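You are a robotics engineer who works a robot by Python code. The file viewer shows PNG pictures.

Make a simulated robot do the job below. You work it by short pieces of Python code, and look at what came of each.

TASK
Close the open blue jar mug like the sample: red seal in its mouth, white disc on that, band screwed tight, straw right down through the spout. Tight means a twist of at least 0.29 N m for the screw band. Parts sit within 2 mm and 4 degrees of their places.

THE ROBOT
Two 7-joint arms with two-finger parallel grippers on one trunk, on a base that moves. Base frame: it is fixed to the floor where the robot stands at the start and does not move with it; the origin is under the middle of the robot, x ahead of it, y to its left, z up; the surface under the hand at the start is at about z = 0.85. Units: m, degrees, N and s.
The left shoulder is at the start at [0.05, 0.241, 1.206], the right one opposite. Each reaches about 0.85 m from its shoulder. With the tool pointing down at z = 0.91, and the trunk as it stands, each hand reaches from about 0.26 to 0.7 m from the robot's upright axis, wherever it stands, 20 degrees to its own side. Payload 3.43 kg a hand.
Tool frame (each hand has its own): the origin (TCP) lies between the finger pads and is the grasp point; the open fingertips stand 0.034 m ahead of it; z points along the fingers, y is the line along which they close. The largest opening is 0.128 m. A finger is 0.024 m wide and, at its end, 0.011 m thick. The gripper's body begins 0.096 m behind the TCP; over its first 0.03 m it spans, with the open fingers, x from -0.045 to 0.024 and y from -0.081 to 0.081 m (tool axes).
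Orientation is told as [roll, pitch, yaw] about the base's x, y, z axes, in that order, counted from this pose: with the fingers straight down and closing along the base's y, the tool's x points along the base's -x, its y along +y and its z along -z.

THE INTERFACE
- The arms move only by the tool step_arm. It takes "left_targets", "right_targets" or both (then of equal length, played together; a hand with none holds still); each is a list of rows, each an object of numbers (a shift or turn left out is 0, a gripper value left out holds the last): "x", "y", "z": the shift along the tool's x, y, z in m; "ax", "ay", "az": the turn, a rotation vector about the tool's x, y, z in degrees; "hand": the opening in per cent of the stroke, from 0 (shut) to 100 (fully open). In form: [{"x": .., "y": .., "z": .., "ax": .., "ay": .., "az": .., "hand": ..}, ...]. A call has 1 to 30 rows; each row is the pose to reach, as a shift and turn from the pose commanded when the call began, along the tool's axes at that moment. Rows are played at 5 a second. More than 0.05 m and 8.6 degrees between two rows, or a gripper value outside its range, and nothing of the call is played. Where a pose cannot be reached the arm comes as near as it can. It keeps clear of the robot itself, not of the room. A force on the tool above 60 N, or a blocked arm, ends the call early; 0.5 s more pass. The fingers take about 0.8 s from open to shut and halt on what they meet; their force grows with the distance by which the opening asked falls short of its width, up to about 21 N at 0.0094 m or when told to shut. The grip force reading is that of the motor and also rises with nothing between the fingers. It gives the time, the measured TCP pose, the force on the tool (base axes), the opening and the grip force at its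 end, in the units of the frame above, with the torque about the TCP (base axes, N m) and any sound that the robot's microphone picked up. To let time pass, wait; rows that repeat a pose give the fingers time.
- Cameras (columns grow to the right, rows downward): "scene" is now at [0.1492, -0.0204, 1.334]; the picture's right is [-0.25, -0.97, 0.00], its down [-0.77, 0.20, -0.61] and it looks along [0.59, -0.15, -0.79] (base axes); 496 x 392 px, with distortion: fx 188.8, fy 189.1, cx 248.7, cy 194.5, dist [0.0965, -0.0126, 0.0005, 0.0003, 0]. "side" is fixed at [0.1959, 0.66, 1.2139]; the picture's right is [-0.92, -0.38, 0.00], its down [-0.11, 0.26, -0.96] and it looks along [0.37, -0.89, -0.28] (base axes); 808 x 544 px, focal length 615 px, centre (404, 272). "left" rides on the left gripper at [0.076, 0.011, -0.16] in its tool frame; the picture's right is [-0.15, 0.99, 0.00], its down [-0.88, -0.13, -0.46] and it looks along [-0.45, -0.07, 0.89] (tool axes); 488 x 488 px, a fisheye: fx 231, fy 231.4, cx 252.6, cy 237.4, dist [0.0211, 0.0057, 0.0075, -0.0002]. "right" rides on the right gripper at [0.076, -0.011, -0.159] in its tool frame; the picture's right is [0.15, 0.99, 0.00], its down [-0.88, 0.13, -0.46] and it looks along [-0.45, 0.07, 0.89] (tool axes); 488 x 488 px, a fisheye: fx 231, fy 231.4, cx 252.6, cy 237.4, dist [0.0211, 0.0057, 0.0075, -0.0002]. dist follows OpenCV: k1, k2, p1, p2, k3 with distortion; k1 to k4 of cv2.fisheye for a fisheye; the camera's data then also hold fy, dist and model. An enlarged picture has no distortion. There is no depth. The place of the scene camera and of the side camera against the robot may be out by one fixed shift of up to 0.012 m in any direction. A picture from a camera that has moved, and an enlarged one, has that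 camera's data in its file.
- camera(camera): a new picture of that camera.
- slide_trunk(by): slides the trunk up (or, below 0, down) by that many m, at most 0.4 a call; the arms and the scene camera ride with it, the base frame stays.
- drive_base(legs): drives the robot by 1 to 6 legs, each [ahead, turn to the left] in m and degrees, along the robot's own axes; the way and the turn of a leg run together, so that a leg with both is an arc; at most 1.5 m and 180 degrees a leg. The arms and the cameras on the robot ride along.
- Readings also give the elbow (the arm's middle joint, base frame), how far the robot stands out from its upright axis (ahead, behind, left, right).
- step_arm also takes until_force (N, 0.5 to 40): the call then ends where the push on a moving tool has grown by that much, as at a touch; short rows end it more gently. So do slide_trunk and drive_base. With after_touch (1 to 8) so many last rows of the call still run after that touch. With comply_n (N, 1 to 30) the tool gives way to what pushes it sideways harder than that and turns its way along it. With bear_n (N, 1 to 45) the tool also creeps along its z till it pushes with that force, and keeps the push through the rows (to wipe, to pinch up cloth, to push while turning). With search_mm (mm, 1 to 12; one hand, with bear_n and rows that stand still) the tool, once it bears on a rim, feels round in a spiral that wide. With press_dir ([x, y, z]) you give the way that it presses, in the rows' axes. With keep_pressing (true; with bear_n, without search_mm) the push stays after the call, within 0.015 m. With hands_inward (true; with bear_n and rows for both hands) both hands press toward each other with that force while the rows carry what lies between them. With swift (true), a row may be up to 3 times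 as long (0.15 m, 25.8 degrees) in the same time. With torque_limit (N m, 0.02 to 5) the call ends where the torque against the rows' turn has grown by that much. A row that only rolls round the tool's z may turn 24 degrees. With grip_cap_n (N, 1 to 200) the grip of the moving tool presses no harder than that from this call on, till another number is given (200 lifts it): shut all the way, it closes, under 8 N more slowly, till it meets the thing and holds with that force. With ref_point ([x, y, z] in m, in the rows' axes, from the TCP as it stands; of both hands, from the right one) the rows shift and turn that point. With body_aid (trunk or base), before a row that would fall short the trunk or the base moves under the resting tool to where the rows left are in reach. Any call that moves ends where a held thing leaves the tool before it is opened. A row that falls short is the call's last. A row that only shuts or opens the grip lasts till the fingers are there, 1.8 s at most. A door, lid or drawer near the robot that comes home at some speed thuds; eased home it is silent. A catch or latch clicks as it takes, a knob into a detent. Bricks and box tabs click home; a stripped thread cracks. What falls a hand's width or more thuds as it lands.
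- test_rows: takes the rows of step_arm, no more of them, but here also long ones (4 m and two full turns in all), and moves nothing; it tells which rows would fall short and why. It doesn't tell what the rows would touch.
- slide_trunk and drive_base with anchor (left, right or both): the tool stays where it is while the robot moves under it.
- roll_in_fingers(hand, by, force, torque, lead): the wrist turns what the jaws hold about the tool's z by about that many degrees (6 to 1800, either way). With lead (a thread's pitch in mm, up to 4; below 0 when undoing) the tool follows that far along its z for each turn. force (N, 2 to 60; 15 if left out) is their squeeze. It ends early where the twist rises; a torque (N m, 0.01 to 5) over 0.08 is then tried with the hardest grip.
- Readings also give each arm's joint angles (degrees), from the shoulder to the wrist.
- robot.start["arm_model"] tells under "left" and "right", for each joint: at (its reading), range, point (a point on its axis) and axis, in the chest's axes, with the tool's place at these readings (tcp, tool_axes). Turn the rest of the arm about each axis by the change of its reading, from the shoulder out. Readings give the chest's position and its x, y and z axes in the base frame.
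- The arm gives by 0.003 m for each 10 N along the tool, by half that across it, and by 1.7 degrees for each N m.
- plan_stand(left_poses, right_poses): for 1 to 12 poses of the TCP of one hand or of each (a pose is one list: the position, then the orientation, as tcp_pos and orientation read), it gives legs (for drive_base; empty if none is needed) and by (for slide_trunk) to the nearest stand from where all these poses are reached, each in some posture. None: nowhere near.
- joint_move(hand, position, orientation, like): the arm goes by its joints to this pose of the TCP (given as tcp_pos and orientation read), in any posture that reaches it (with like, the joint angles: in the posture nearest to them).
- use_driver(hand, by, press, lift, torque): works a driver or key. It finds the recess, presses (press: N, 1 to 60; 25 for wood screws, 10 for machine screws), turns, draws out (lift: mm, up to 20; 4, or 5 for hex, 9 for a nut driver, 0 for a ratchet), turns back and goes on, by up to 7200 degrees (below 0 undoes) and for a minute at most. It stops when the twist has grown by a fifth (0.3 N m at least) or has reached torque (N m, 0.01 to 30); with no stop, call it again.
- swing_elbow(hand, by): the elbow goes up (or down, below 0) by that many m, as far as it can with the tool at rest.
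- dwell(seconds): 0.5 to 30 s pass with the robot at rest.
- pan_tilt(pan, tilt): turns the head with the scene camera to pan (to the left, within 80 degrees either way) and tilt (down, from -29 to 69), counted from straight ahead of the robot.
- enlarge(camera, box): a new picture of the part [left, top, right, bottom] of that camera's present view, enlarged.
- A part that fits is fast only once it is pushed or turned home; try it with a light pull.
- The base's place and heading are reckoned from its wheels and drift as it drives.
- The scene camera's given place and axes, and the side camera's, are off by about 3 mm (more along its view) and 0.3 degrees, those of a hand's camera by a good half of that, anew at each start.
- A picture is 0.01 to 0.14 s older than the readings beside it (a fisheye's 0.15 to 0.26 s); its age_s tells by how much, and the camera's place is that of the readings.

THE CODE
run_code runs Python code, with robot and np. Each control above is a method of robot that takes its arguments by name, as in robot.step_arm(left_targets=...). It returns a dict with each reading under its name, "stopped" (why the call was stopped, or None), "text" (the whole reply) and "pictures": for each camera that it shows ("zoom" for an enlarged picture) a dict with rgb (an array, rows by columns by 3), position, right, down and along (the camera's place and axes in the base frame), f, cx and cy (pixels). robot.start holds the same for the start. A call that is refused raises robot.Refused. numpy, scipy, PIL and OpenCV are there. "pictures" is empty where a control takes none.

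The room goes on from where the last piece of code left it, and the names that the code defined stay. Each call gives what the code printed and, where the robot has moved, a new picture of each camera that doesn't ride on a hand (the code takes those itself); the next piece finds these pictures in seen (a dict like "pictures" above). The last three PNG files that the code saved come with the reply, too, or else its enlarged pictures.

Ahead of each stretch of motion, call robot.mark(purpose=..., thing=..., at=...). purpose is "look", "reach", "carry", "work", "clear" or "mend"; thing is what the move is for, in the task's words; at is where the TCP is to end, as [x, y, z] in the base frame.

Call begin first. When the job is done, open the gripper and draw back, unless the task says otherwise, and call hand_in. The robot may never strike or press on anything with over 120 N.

Request:
begin()

```text
The code runs in /workdir/runs/start0.
clock: 0.0
left_tcp_pos: [0.4346, 0.0727, 1.2348]
left_orientation: [0.0, 0.0, 0.1]
left_ft_force: [0.6, 0.4, 0.0]
left_wrist_torque: [-0.01, -0.02, -0.01]
left_grip_width: 0.1281
left_finger_force: 0.0
left_joint angles: [129.7, 18.7, -97.9, 79.2, 126.1, -102.1, 61.8]
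left_elbow: [0.2851, 0.3208, 1.3948]
right_tcp_pos: [0.3847, -0.2138, 1.1482]
right_orientation: [0.0, 0.0, 0.0]
right_ft_force: [-0.4, -0.1, 0.0]
right_wrist_torque: [0.0, 0.0, -0.02]
right_grip_width: 0.1282
right_finger_force: 0.0
right_joint angles: [-25.3, 142.3, 42.3, 110.7, -45.4, 78.5, -133.2]
right_elbow: [0.1715, -0.4201, 1.4292]
trunk travel left (down, up): [-0.377, 0.024]
robot x, y, heading: [0.0022, 0.0007, -0.2]
stands out: [0.48, 0.28, 0.387, 0.493]
chest position: [0.0001, -0.0006, 1.2061]
chest axes: [[1.0, 0.0, 0.0], [0.0, 1.0, 0.0], [0.0, 0.0, 1.0]]
head pan, tilt: [-14.5, 52.6]
at 0 s; pictures: scene, side
```

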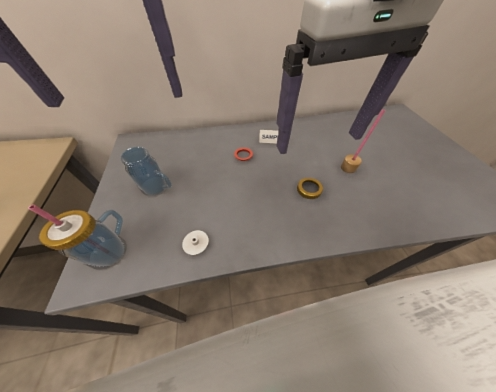

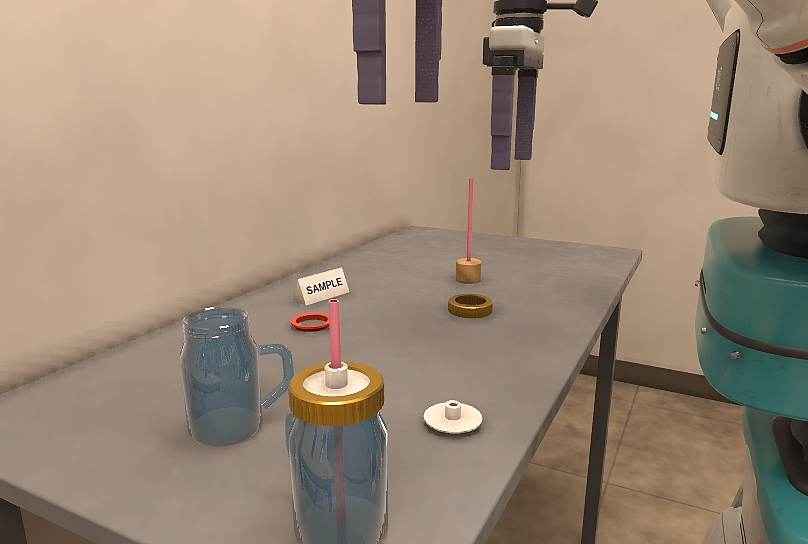

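```python
from PIL import Image
import cv2, json
print(robot.start.keys())
for k,v in robot.start['pictures'].items():
    print(k,{a:b for a,b in v.items() if a!='rgb'})
print(robot.start['arm_model'])
def save(p,name,scale=1):
    im=Image.fromarray(np.asarray(p['rgb']).astype(np.uint8))
    if scale!=1: im=im.resize((int(im.width*scale),int(im.height*scale)),Image.LANCZOS)
    im.save(name)
def zoom(cam,box,name):
    r=robot.enlarge(camera=cam,box=box); p=r['pictures']['zoom']; save(p,name)
    print(name,p['rgb'].shape,{a:b for a,b in p.items() if a!='rgb'})
    return p
Z={}
Z['s_jar']=zoom('side',[165,295,315,455],'a.png')
Z['s_sample']=zoom('side',[265,285,415,445],'b.png')
Z['s_disc']=zoom('side',[410,380,500,450],'c.png')
```

```text
dict_keys(['stopped', 'text', 'clock', 'left_tcp_pos', 'left_orientation', 'left_ft_force', 'left_wrist_torque', 'left_grip_width', 'left_finger_force', 'left_joint angles', 'left_elbow', 'right_tcp_pos', 'right_orientation', 'right_ft_force', 'right_wrist_torque', 'right_grip_width', 'right_finger_force', 'right_joint angles', 'right_elbow', 'trunk travel left (down, up)', 'robot x, y, heading', 'stands out', 'chest position', 'chest axes', 'head pan, tilt', 'pictures', 'arm_model'])
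scene {'position': array([ 0.1492, -0.0204,  1.334 ]), 'right': array([-0.2498, -0.9683,  0.    ]), 'down': array([-0.7692,  0.1985, -0.6074]), 'along': array([ 0.5881, -0.1517, -0.7944]), 'f': 188.8, 'cx': 248.7, 'cy': 194.5, 'fy': 189.1, 'dist': array([ 0.0965, -0.0126,  0.0005,  0.0003,  0.    ]), 'model': 'radial', 'age_s': 0.047}
right {'position': array([ 0.3067, -0.2239,  1.3071]), 'right': array([-1.457e-01,  9.893e-01, -1.000e-04]), 'down': array([0.8803, 0.1297, 0.4563]), 'along': array([ 0.4514,  0.0664, -0.8898]), 'f': 231.0, 'cx': 252.6, 'cy': 237.4, 'fy': 231.4, 'dist': array([ 0.0211,  0.0057,  0.0075, -0.0002]), 'model': 'fisheye', 'age_s': 0.211}
left {'position': array([0.3572, 0.0834, 1.3943]), 'right': array([1.478e-01, 9.890e-01, 5.000e-04]), 'down': array([ 0.8801, -0.1318,  0.4561]), 'along': array([ 0.451, -0.067, -0.89 ]), 'f': 231.0, 'cx': 252.6, 'cy': 237.4, 'fy': 231.4, 'dist': array([ 0.0211,  0.0057,  0.0075, -0.0002]), 'model': 'fisheye', 'age_s': 0.205}
side {'position': array([0.1959, 0.66  , 1.2139]), 'right': array([-0.9233, -0.384 ,  0.    ]), 'down': array([-0.1071,  0.2576, -0.9603]), 'along': array([ 0.3687, -0.8867, -0.279 ]), 'f': 615.3, 'cx': 404.0, 'cy': 272.0, 'age_s': 0.031}
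{'left': {'at': [129.75, 18.67, -97.9, 79.15, 126.13, -102.07, 61.76], 'range': [[-66.0, 170.0], [-23.0, 147.0], [-147.0, 147.0], [2.0, 144.0], [-164.0, 164.0], [-115.0, 115.0], [-172.0, 172.0]], 'point': [[0.05, 0.1768, 0.0], [0.05, 0.2412, 0.0], [0.1177, 0.2709, 0.0563], [0.2824, 0.3216, 0.1897], [0.3399, 0.2488, 0.2214], [0.4344, 0.073, 0.2641], [0.4344, 0.073, 0.2091]], 'axis': [[0.0, -1.0, 0.0], [-0.6394, 0.0, 0.7689], [-0.7284, -0.3201, -0.6058], [0.5995, 0.1303, -0.7897], [-0.4629, 0.8613, -0.2093], [-0.8808, -0.4734, -0.0001], [-0.0001, 0.0001, 1.0]], 'slides': [False, False, False, False, False, False, False], 'tcp': [0.4344, 0.073, 0.0281], 'tool_axes': [[-1.0, -0.0003, -0.0001], [-0.0003, 1.0, -0.0001], [0.0001, -0.0001, -1.0]]}, 'right': {'at': [-25.32, 142.26, 42.34, 110.68, -45.37, 78.47, -133.15], 'range': [[-66.0, 170.0], [-23.0, 147.0], [-147.0, 147.0], [2.0, 144.0], [-164.0, 164.0], [-115.0, 115.0], [-172.0, 172.0]], 'point': [[0.05, -0.1767, 0.0], [0.05, -0.2411, 0.0], [0.0815, -0.2981, 0.0665], [0.1717, -0.4202, 0.2227], [0.2484, -0.3593, 0.2173], [0.3852, -0.2136, 0.1766], [0.3852, -0.2136, 0.1216]], 'axis': [[0.0, -1.0, 0.0], [-0.9039, 0.0, 0.4277], [0.3382, -0.6121, 0.7148], [-0.4153, 0.5845, 0.697], [0.6706, 0.7145, -0.1996], [-0.7292, 0.6843, -0.0004], [0.0005, -0.0001, -1.0]], 'slides': [False, False, False, False, False, False, False], 'tcp': [0.3853, -0.2136, -0.0594], 'tool_axes': [[-1.0, 0.0005, -0.0005], [0.0005, 1.0, -0.0001], [0.0005, -0.0001, -1.0]]}}
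a.png (544, 808, 3) {'position': array([0.1959, 0.66  , 1.2139]), 'right': array([-0.9233, -0.384 ,  0.    ]), 'down': array([-0.1071,  0.2576, -0.9603]), 'along': array([ 0.3687, -0.8867, -0.279 ]), 'f': 2091.9, 'cx': 961.6, 'cy': -78.2, 'age_s': 0.031}
b.png (544, 808, 3) {'position': array([0.1959, 0.66  , 1.2139]), 'right': array([-0.9233, -0.384 ,  0.    ]), 'down': array([-0.1071,  0.2576, -0.9603]), 'along': array([ 0.3687, -0.8867, -0.279 ]), 'f': 2091.9, 'cx': 621.6, 'cy': -44.2, 'age_s': 0.031}
c.png (544, 808, 3) {'position': array([0.1959, 0.66  , 1.2139]), 'right': array([-0.9233, -0.384 ,  0.    ]), 'down': array([-0.1071,  0.2576, -0.9603]), 'along': array([ 0.3687, -0.8867, -0.279 ]), 'f': 4781.5, 'cx': 7.7, 'cy': -839.3, 'age_s': 0.031}
at 0 s; pictures: a.png, b.png, c.png
```

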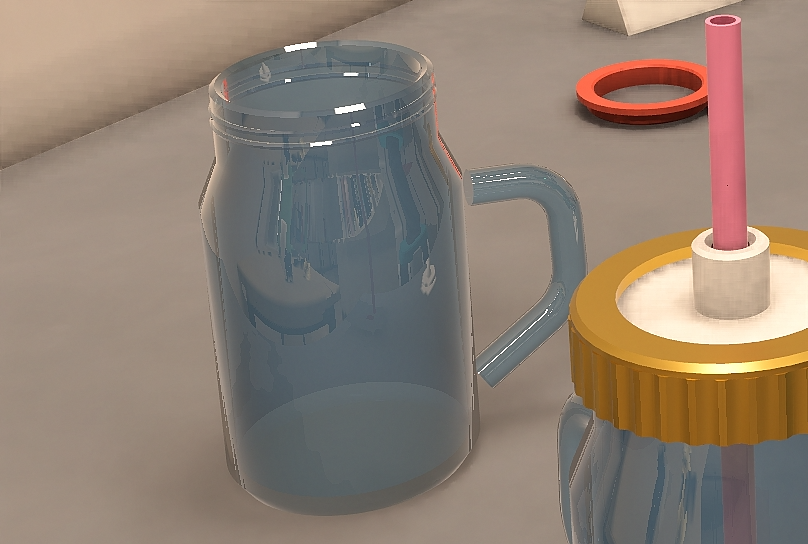

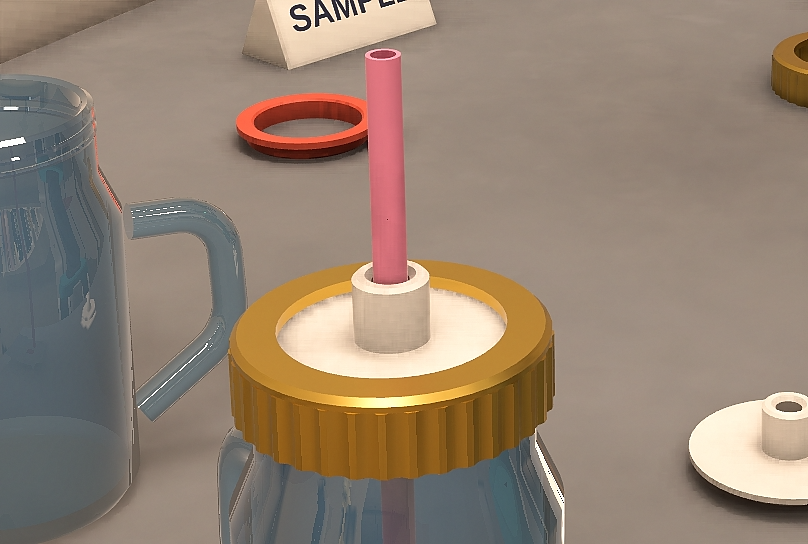

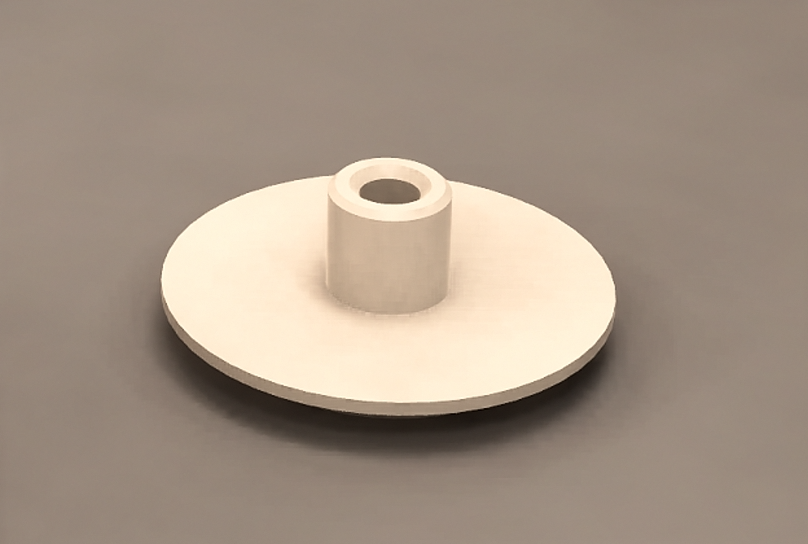

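```python
Z['s_seal']=zoom('side',[270,295,360,355],'a.png')
Z['s_band']=zoom('side',[425,275,515,335],'b.png')
Z['s_straw']=zoom('side',[400,170,540,295],'c.png')
```

```text
a.png (544, 808, 3) {'position': array([0.1959, 0.66  , 1.2139]), 'right': array([-0.9233, -0.384 ,  0.    ]), 'down': array([-0.1071,  0.2576, -0.9603]), 'along': array([ 0.3687, -0.8867, -0.279 ]), 'f': 5523.8, 'cx': 1203.0, 'cy': -203.8, 'age_s': 0.031}
b.png (544, 808, 3) {'position': array([0.1959, 0.66  , 1.2139]), 'right': array([-0.9233, -0.384 ,  0.    ]), 'down': array([-0.1071,  0.2576, -0.9603]), 'along': array([ 0.3687, -0.8867, -0.279 ]), 'f': 5523.8, 'cx': -188.5, 'cy': -24.3, 'age_s': 0.031}
c.png (544, 808, 3) {'position': array([0.1959, 0.66  , 1.2139]), 'right': array([-0.9233, -0.384 ,  0.    ]), 'down': array([-0.1071,  0.2576, -0.9603]), 'along': array([ 0.3687, -0.8867, -0.279 ]), 'f': 2677.7, 'cx': 116.8, 'cy': 443.9, 'age_s': 0.031}
at 0 s; pictures: a.png, b.png, c.png
```

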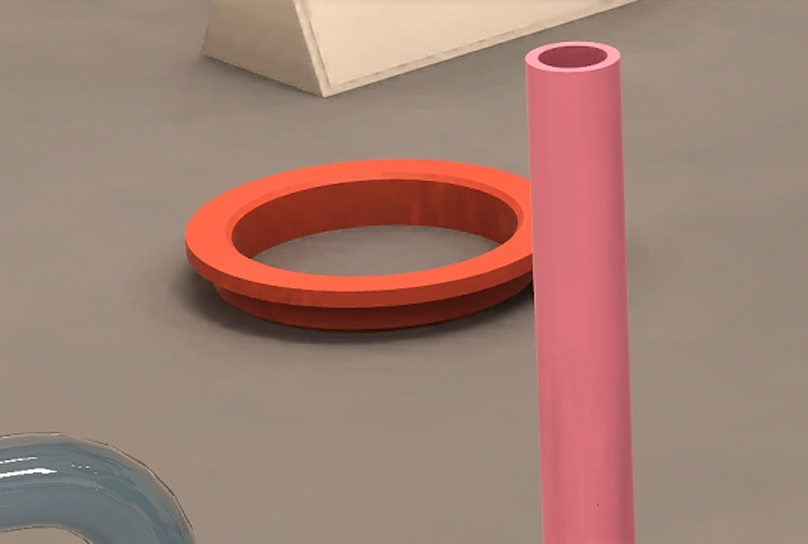

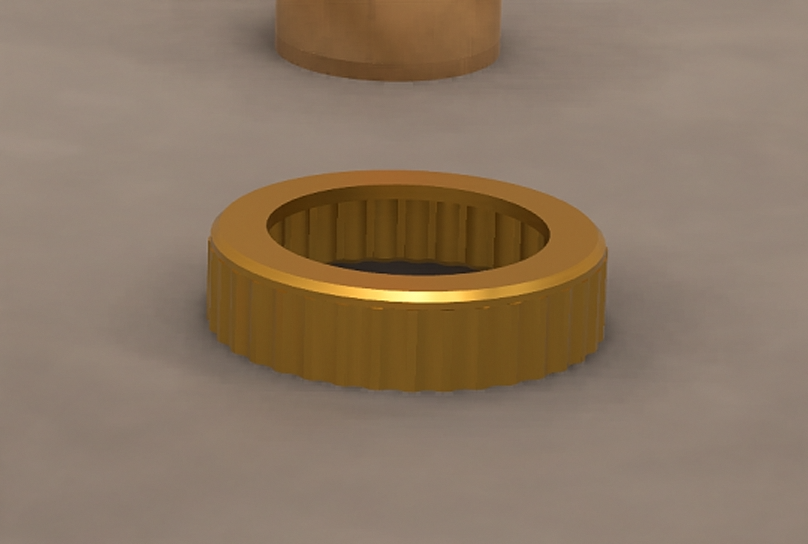

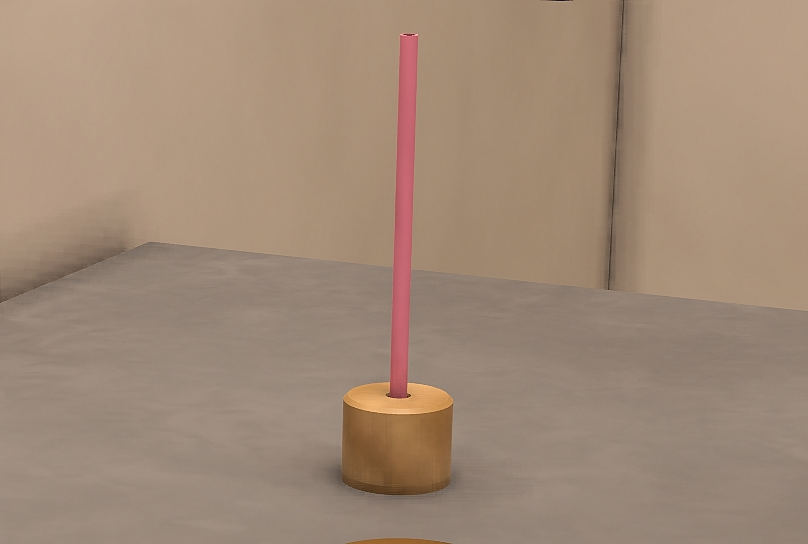

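```python
P0=robot.start['pictures']
save(P0['left'],'a.png',2); save(P0['right'],'b.png',2); save(P0['scene'],'c.png',2)
```

```text
at 0 s; pictures: a.png, b.png, c.png
```

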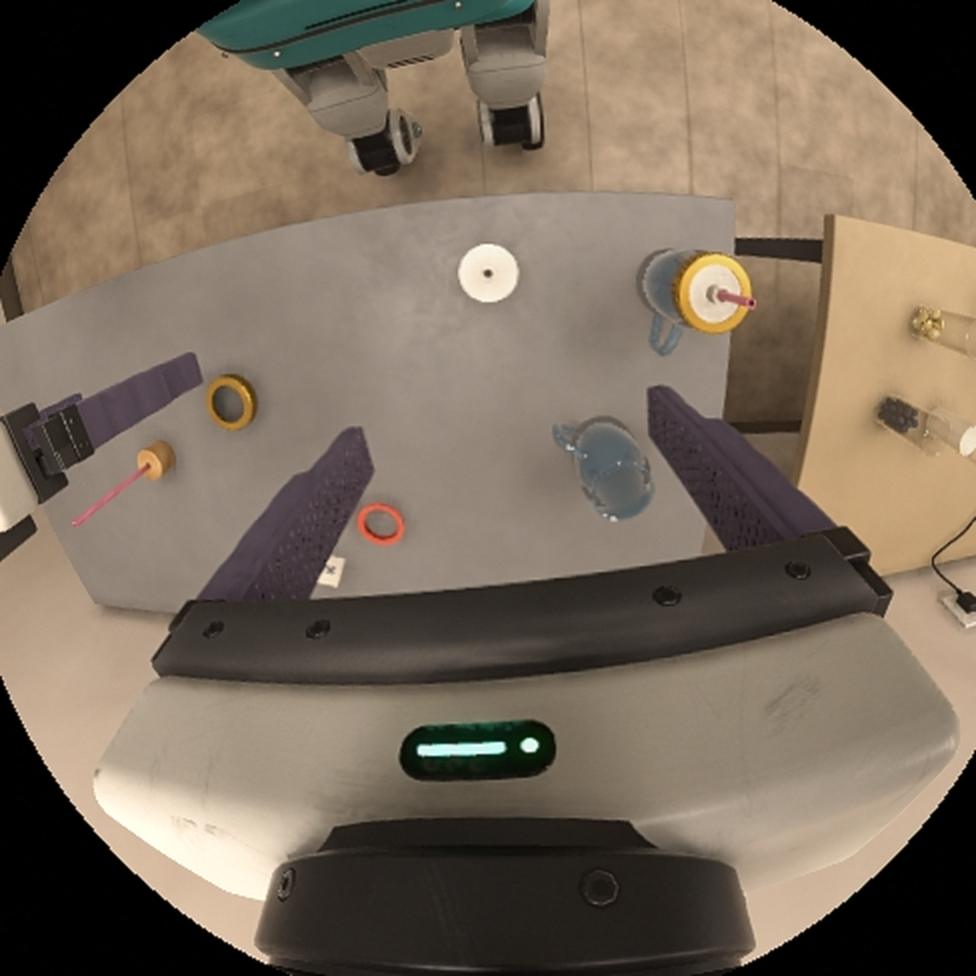

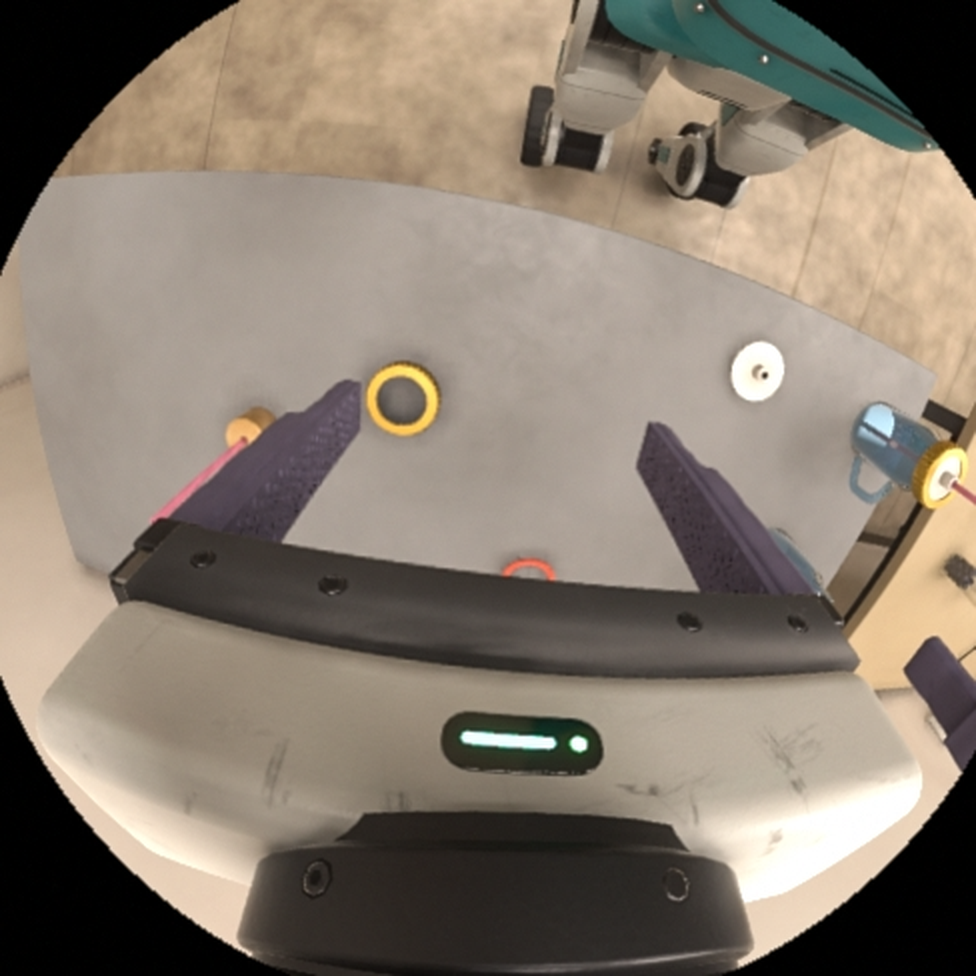

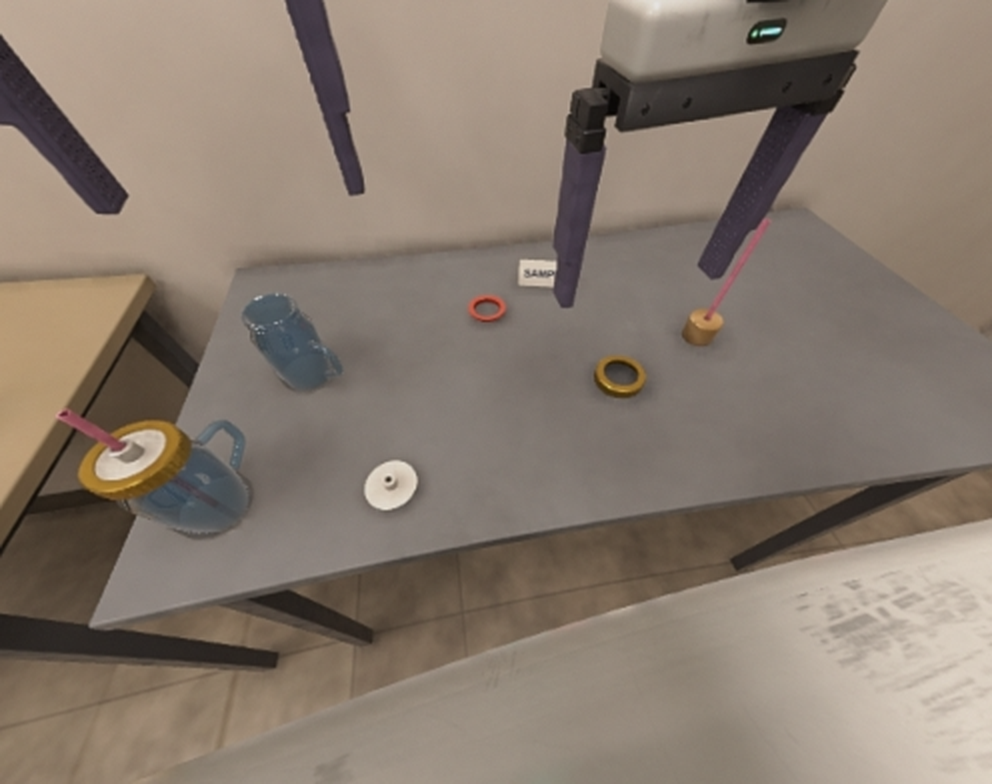

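```python
def proj(p,X):
    X=np.atleast_2d(np.asarray(X,float))-p['position']
    x=X@p['right'];y=X@p['down'];z=X@p['along']
    fx=p['f'];fy=p.get('fy',fx);m=p.get('model')
    if m=='fisheye':
        r=np.hypot(x,y);th=np.arctan2(r,z);k=p['dist']
        td=th*(1+k[0]*th**2+k[1]*th**4+k[2]*th**6+k[3]*th**8)
        u=td*x/np.maximum(r,1e-12);v=td*y/np.maximum(r,1e-12)
    elif m=='radial':
        a=x/z;b=y/z;k1,k2,p1,p2,k3=p['dist'];r2=a*a+b*b
        c=1+k1*r2+k2*r2**2+k3*r2**3
        u=a*c+2*p1*a*b+p2*(r2+2*a*a);v=b*c+p1*(r2+2*b*b)+2*p2*a*b
    else: u=x/z;v=y/z
    return np.c_[fx*u+p['cx'],fy*v+p['cy']]
def ray(p,uv):
    uv=np.atleast_2d(np.asarray(uv,float));fx=p['f'];fy=p.get('fy',fx);m=p.get('model')
    K=np.array([[fx,0,p['cx']],[0,fy,p['cy']],[0,0,1]])
    if m=='fisheye': n=cv2.fisheye.undistortPoints(uv[None],K,np.array(p['dist']))[0]
    elif m=='radial': n=cv2.undistortPointsIter(uv[:,None],K,np.array(p['dist']),None,None,(3,100,1e-10))[:,0]
    else: n=np.c_[(uv[:,0]-p['cx'])/fx,(uv[:,1]-p['cy'])/fy]
    d=n[:,:1]*p['right']+n[:,1:2]*p['down']+p['along']
    return d/np.linalg.norm(d,axis=1)[:,None]
def onz(p,uv,z):
    d=ray(p,uv);t=(z-p['position'][2])/d[:,2]
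    return p['position']+t[:,None]*d
def tri(obs):
    A=np.zeros((3,3));b=np.zeros(3)
    for p,uv in obs:
        d=ray(p,uv)[0];M=np.eye(3)-np.outer(d,d);A+=M;b+=M@p['position']
    X=np.linalg.solve(A,b)
    res=[np.round(1000*np.linalg.norm(np.cross(X-p['position'],ray(p,uv)[0])),1) for p,uv in obs]
    return X,res
np.set_printoptions(precision=4,suppress=True)
L,Rr,S,D=P0['left'],P0['right'],P0['scene'],P0['side']
h=lambda a,b:(a/2,b/2)
print('spout',tri([(L,h(487.5,273)),(Rr,h(764,374)),(S,h(388.5,479.5)),(Z['s_disc'],(390,182))]))
print('spoutLR',tri([(L,h(487.5,273)),(Rr,h(764,374))]))
print('seal',tri([(L,h(381,524)),(S,h(487,307)),(Z['s_seal'],(375,223))]))
print('band',tri([(L,h(229,402)),(Rr,h(402,400)),(S,h(621,373)),(Z['s_band'],(408,229))]))
print('jar',tri([(L,h(621,489)),(S,h(270,311)),(Z['s_jar'],(321,77))]))
print('straw top',tri([(L,h(75,524)),(S,h(767,222)),(Z['s_straw'],(409,35))]))
print('straw base',tri([(L,h(147,466)),(S,h(708,318)),(Z['s_straw'],(399,396))]))
print('sample straw top',tri([(L,h(751,302)),(S,h(64,412)),(Z['s_sample'],(383,54))]))
Z['l_jar']=zoom('left',[265,195,345,275],'a.png')
Z['c_jar']=zoom('scene',[105,135,190,205],'b.png')
Z['l_seal']=zoom('left',[150,222,230,302],'c.png')
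```

```text
spout (array([0.3767, 0.062 , 0.8785]), [np.float64(2.3), np.float64(9.1), np.float64(4.0), np.float64(7.5)])
spoutLR (array([0.3716, 0.062 , 0.8724]), [np.float64(2.9), np.float64(2.9)])
seal (array([ 0.6827, -0.1384,  0.8657]), [np.float64(6.5), np.float64(2.5), np.float64(4.6)])
band (array([ 0.4656, -0.3021,  0.8745]), [np.float64(5.3), np.float64(7.4), np.float64(4.9), np.float64(7.3)])
jar (array([0.607 , 0.1722, 0.9847]), [np.float64(7.7), np.float64(1.6), np.float64(6.4)])
straw top (array([ 0.5213, -0.4673,  1.0608]), [np.float64(6.0), np.float64(1.7), np.float64(5.5)])
straw base (array([ 0.523 , -0.4716,  0.8983]), [np.float64(6.8), np.float64(3.2), np.float64(5.0)])
sample straw top (array([0.4125, 0.2682, 1.0614]), [np.float64(5.6), np.float64(2.2), np.float64(3.9)])
a.png (488, 488, 3) {'position': array([0.3572, 0.0834, 1.3943]), 'right': array([0.1478, 0.989 , 0.0005]), 'down': array([ 0.8801, -0.1318,  0.4561]), 'along': array([ 0.451, -0.067, -0.89 ]), 'f': 1309.8, 'cx': -70.4, 'cy': 258.3, 'age_s': 0.205}
b.png (388, 496, 3) {'position': array([ 0.1492, -0.0204,  1.334 ]), 'right': array([-0.2498, -0.9683,  0.    ]), 'down': array([-0.7692,  0.1985, -0.6074]), 'along': array([ 0.5881, -0.1517, -0.7944]), 'f': 1064.9, 'cx': 797.6, 'cy': 329.5, 'age_s': 0.047}
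c.png (488, 488, 3) {'position': array([0.3572, 0.0834, 1.3943]), 'right': array([0.1478, 0.989 , 0.0005]), 'down': array([ 0.8801, -0.1318,  0.4561]), 'along': array([ 0.451, -0.067, -0.89 ]), 'f': 1256.8, 'cx': 611.0, 'cy': 96.5, 'age_s': 0.205}
at 0 s; pictures: a.png, b.png, c.png
```

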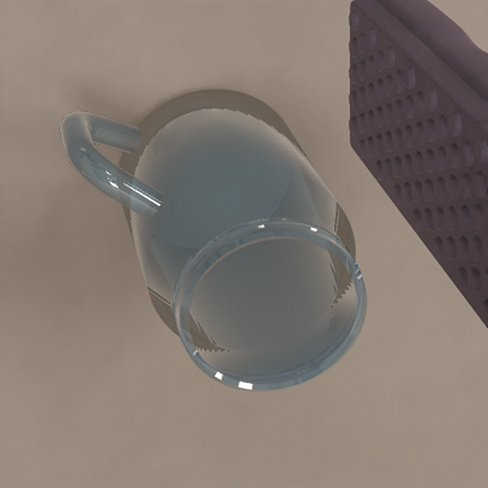

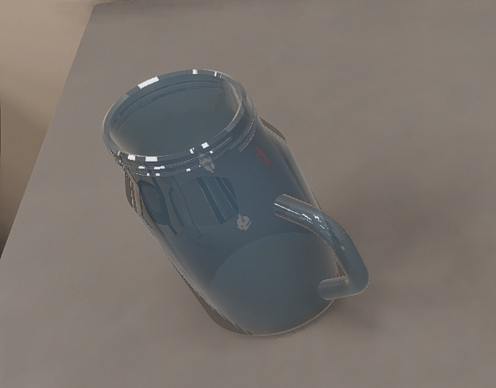

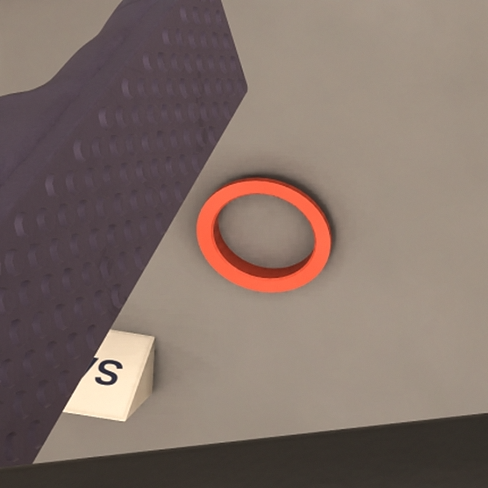

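```python
def zat(cam,X,half,p=None):
    if p is None: p=robot.camera(camera=cam)['pictures'][cam]
    X=np.asarray(X,float)
    c=proj(p,X)[0]
    pts=proj(p,X+half*np.array([[1,0,0],[-1,0,0],[0,1,0],[0,-1,0],[0,0,1],[0,0,-1]]))
    hh=np.abs(pts-c).max()*1.15
    H,W=p['rgb'].shape[:2]
    box=[max(0,int(c[0]-hh)),max(0,int(c[1]-hh)),min(W,int(c[0]+hh)+1),min(H,int(c[1]+hh)+1)]
    return robot.enlarge(camera=cam,box=box)['pictures']['zoom']
def sheet(ps,name,cols=2,scale=1):
    ims=[np.asarray(p['rgb'] if isinstance(p,dict) else p).astype(np.uint8) for p in ps]
    H=max(i.shape[0] for i in ims);W=max(i.shape[1] for i in ims)
    rows=(len(ims)+cols-1)//cols
    out=np.zeros((rows*H,cols*W,3),np.uint8)
    for k,i in enumerate(ims): out[k//cols*H:k//cols*H+i.shape[0],k%cols*W:k%cols*W+i.shape[1]]=i
    save({'rgb':out},name,scale)
obj={'disc':[0.376,0.062,0.865],'seal':[0.683,-0.138,0.862],'band':[0.4656,-0.302,0.87],'holder':[0.523,-0.4716,0.885],'stop':[0.5213,-0.4673,1.06],'samp':[0.4125,0.268,1.02]}
for cam,k in (('left','l'),('right','r'),('scene','c')):
    for o,X in obj.items():
        try: Z[k+'_'+o]=zat(cam,X,0.06,P0[cam])
        except Exception as e: print(cam,o,e)
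for k,n in zip('lrc','abc'):
    sheet([Z[k+'_'+o] for o in obj if k+'_'+o in Z],n+'.png',3)
    print([(o,Z[k+'_'+o]['rgb'].shape) for o in obj if k+'_'+o in Z])
```

```text
[('disc', (488, 488, 3)), ('seal', (488, 488, 3)), ('band', (488, 488, 3)), ('holder', (488, 488, 3)), ('stop', (488, 488, 3)), ('samp', (488, 488, 3))]
[('disc', (488, 488, 3)), ('seal', (488, 488, 3)), ('band', (488, 488, 3)), ('holder', (488, 488, 3)), ('stop', (488, 488, 3)), ('samp', (488, 488, 3))]
[('disc', (388, 496, 3)), ('seal', (388, 496, 3)), ('band', (388, 496, 3)), ('holder', (388, 496, 3)), ('stop', (388, 496, 3)), ('samp', (388, 496, 3))]
at 0 s; pictures: a.png, b.png, c.png
```

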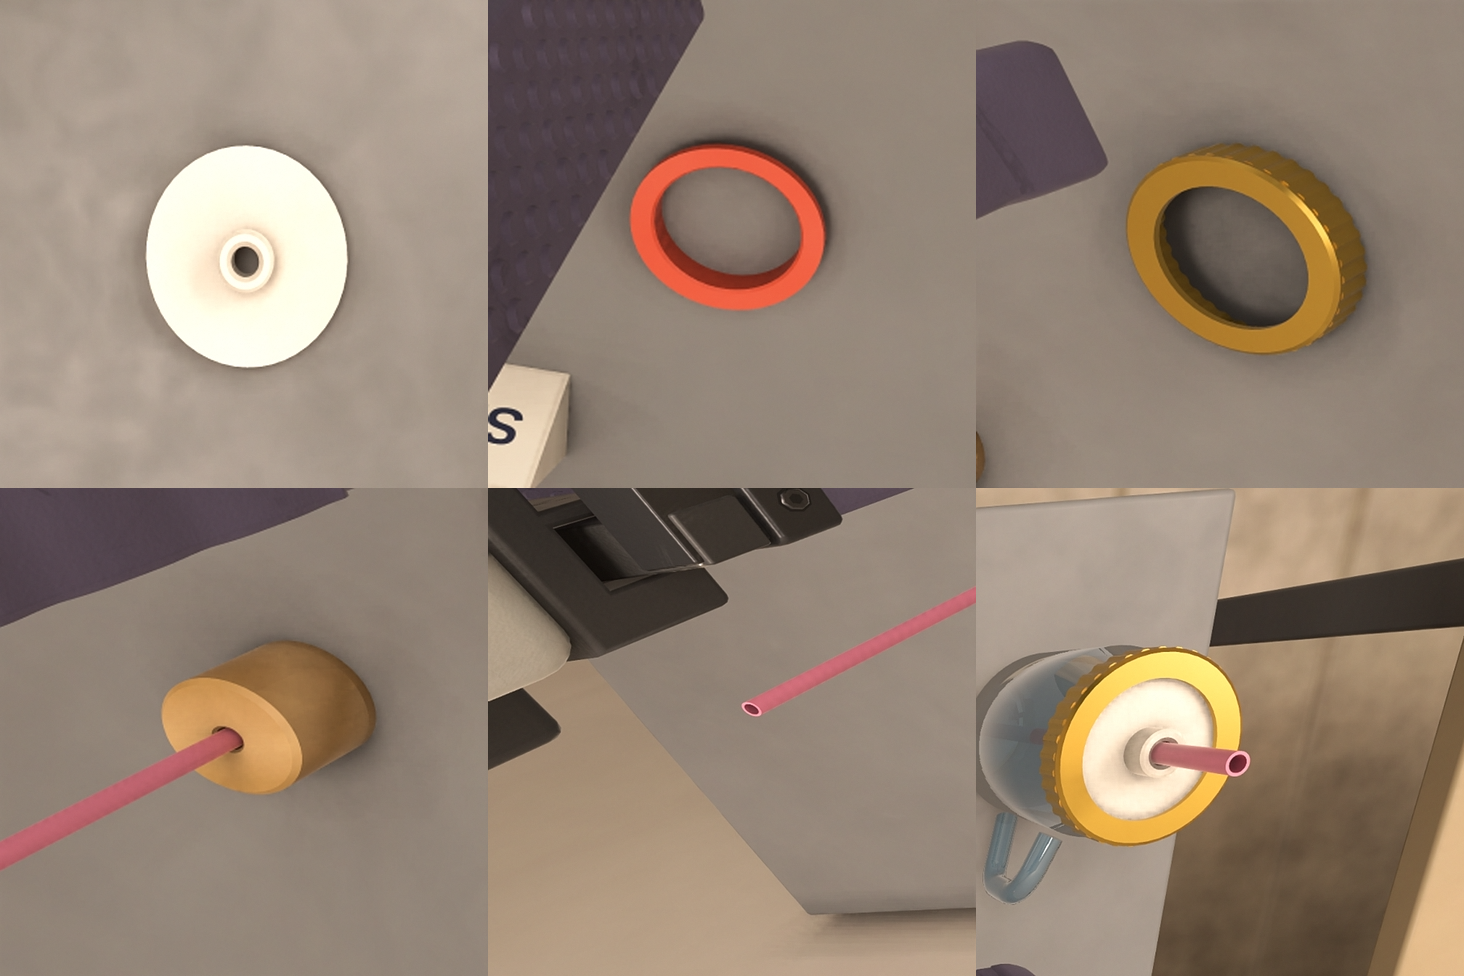

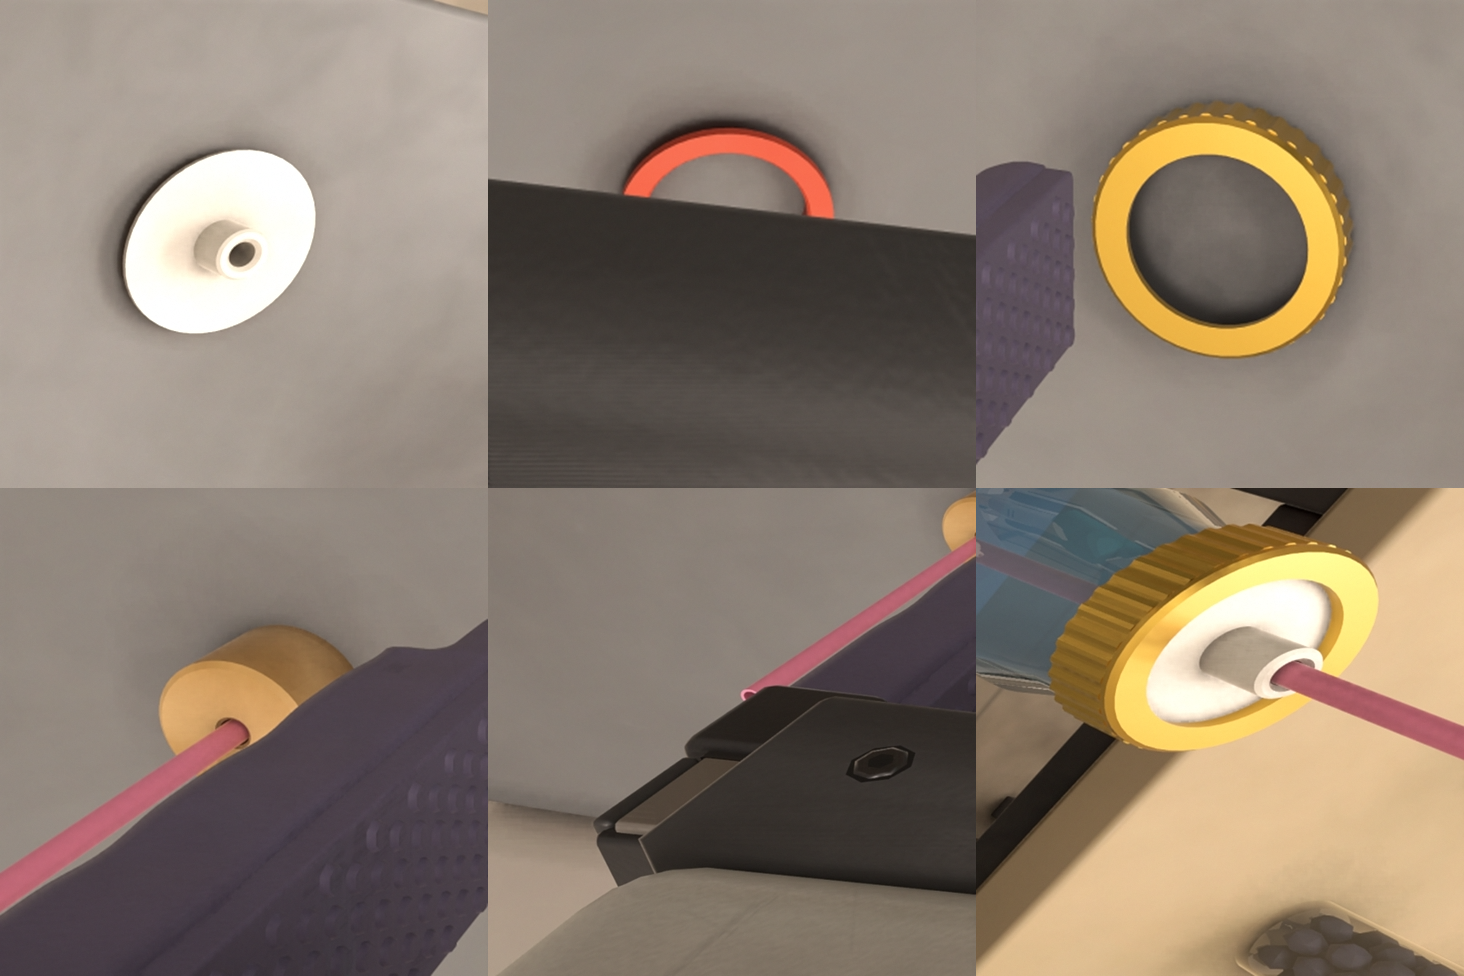

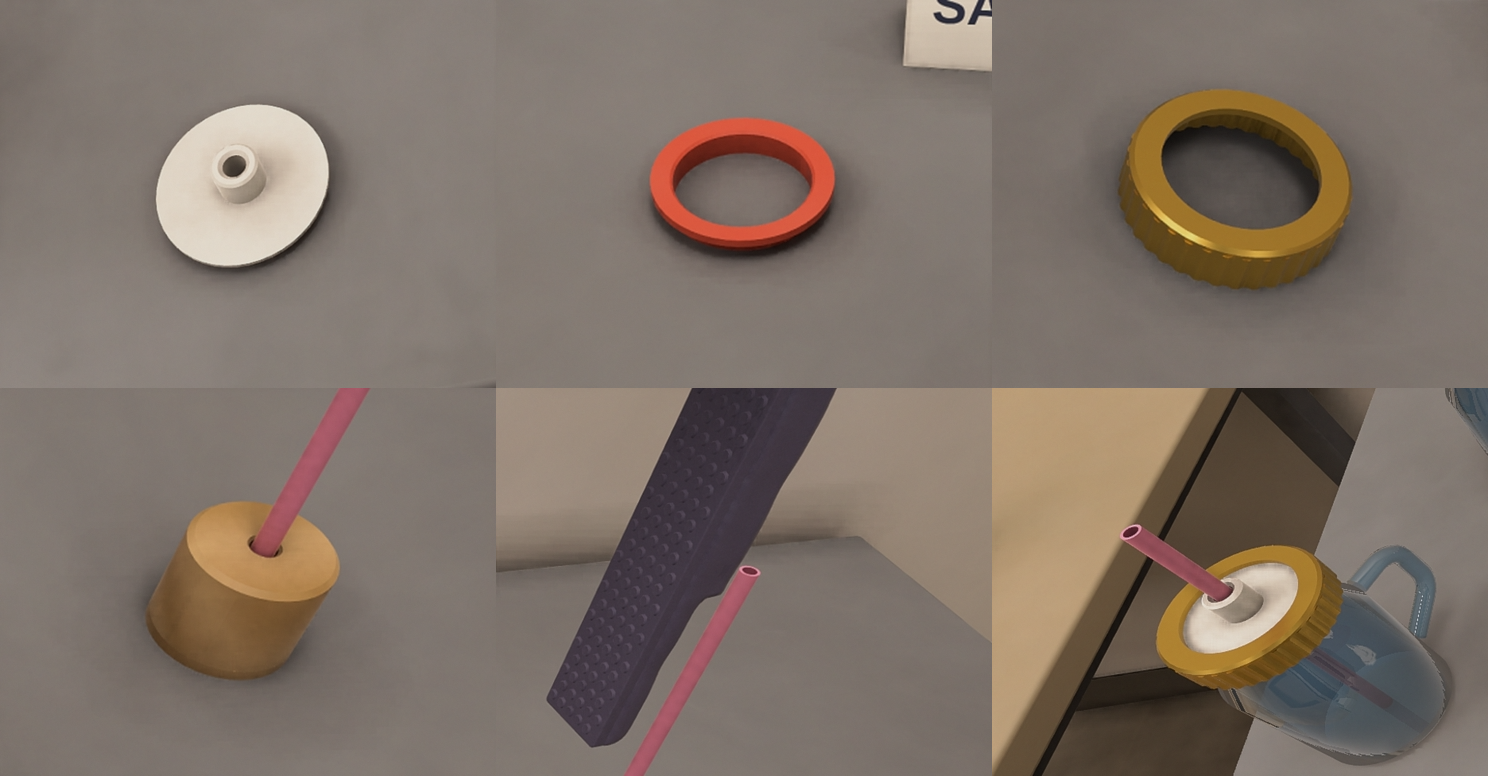

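```python
from scipy.optimize import least_squares
from scipy.ndimage import map_coordinates, gaussian_filter
from scipy.spatial.transform import Rotation as Rot
def circ(c,r,n=120,ang=None,R=None):
    a=np.linspace(0,2*np.pi,n,endpoint=False) if ang is None else np.radians(ang)
    v=np.c_[np.cos(a),np.sin(a),0*a]*r
    if R is not None: v=v@R.T
    return np.asarray(c)+v
def edges(p,c,r,w,ang=None,R=None,sig=0.8,fn=None):
    img=np.asarray(p['rgb'],float)
    if fn is not None: img=fn(img)[...,None]
    img=gaussian_filter(img,(sig,sig,0))
    if ang is None: ang=np.arange(0,360,3.)
    uv=proj(p,circ(c,r,ang=ang,R=R));t=proj(p,circ(c,r,ang=np.asarray(ang)+0.5,R=R))-uv
    t/=np.linalg.norm(t,axis=1)[:,None];nn=np.c_[t[:,1],-t[:,0]]
    s=np.arange(-w,w+.01,0.25)
    P=uv[:,None]+s[None,:,None]*nn[:,None]
    v=np.stack([map_coordinates(img[...,k],[P[...,1],P[...,0]],order=3,mode='nearest') for k in range(img.shape[2])],-1)
    g=np.linalg.norm(np.gradient(v,axis=1),axis=2)*4
    i=g.argmax(1);ok=(i>0)&(i<len(s)-1)&(g.max(1)>2)
    return P[np.arange(len(i)),i][ok]
def cres(p,pts,c,r,R=None):
    # pixel distance to projected circle
    q=proj(p,circ(c,r,720,R=R));d=pts[:,None]-q[None];j=(d**2).sum(2).argmin(1)
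    t=q[(j+1)%720]-q[j-1];t/=np.linalg.norm(t,axis=1)[:,None]
    e=pts-q[j];return e[:,0]*t[:,1]-e[:,1]*t[:,0]
def fitc(p,c,r,ws=(6,3,2),ang=None,fn=None,fixr=False):
    c=np.array(c,float)
    for w in ws:
        pts=edges(p,c,r,w,ang,fn=fn)
        f=lambda v:cres(p,pts,[v[0],v[1],c[2]],r if fixr else v[2])
        s=least_squares(f,[c[0],c[1],r],loss='cauchy',f_scale=0.5,x_scale=1e-3,diff_step=1e-5)
        c[:2]=s.x[:2]
        if not fixr: r=s.x[2]
    return c,r,pts[np.abs(s.fun)<1],np.median(np.abs(s.fun))
def draw(p,curves=(),pts=None,img=None):
    im=np.ascontiguousarray(np.asarray(p['rgb']).astype(np.uint8)).copy() if img is None else img
    for cv in curves:
        for u in proj(p,cv): cv2.circle(im,(int(round(u[0])),int(round(u[1]))),0,(0,255,0),-1)
    if pts is not None:
        for u in pts: cv2.circle(im,(int(round(u[0])),int(round(u[1]))),1,(0,0,255),-1)
    return im
init={
 'disc':(0.858,0.033,{'l_disc':(246.8,256.2),'r_disc':(220,242),'c_disc':(242.5,184.5),'s_disc':(388.5,284)}),
 'sealin':(0.862,0.0235,{'l_seal':(240,228),'c_seal':(246.5,180),'s_seal':(375,226)}),
 'bandin':(0.87,0.0265,{'l_band':(255,256),'r_band':(242,242),'c_band':(249,169),'s_band':(408,229)}),
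 'sampin':(0.995,0.0265,{'l_samp':(173,262),'r_samp':(267,166),'c_samp':(249,221),'s_sample':(391,325)}),
}
OB={};ims=[]
for o,(z,r,d) in init.items():
    for k,uv in d.items():
        best=None
        for rr in r+np.array([-0.002,-0.001,0,0.001,0.002]):
            c,r1,pts,m=fitc(Z[k],onz(Z[k],uv,z)[0],rr)
            if best is None or len(pts)>len(best[2]): best=(c,r1,pts,m)
        c,r1,pts,m=best
        OB[o,k]=pts
        print(o,k,c,round(r1,4),len(pts),round(m,2))
        im=draw(Z[k],[circ(c,r1)],pts); u=proj(Z[k],c)[0]
        ims.append(cv2.resize(im,None,fx=0.75 if k[0]!='s' else .46,fy=0.75 if k[0]!='s' else .46))
sheet(ims,'a.png',4)
```

```text
disc l_disc [0.3756 0.0621 0.858 ] 0.0331 120 0.01
disc r_disc [0.3703 0.0639 0.858 ] 0.0334 120 0.01
disc c_disc [0.3846 0.0638 0.858 ] 0.0333 120 0.02
disc s_disc [0.3867 0.0554 0.858 ] 0.0334 111 0.12
sealin l_seal [ 0.6795 -0.1417  0.862 ] 0.0254 117 0.04
sealin c_seal [ 0.6899 -0.139   0.862 ] 0.0254 120 0.01
sealin s_seal [ 0.6918 -0.1442  0.862 ] 0.0255 80 0.14
bandin l_band [ 0.4643 -0.3067  0.87  ] 0.0269 116 0.02
bandin r_band [ 0.4619 -0.3065  0.87  ] 0.0269 120 0.08
bandin c_band [ 0.4766 -0.3066  0.87  ] 0.027 118 0.01
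bandin s_band [ 0.4773 -0.3159  0.87  ] 0.0272 120 0.01
sampin l_samp [0.4084 0.267  0.995 ] 0.0268 104 0.04
sampin r_samp [0.4015 0.267  0.995 ] 0.0269 108 0.24
sampin c_samp [0.4127 0.2673 0.995 ] 0.0254 76 0.44
sampin s_sample [0.4166 0.2693 0.995 ] 0.0269 111 0.01
at 0 s; pictures: a.png
```

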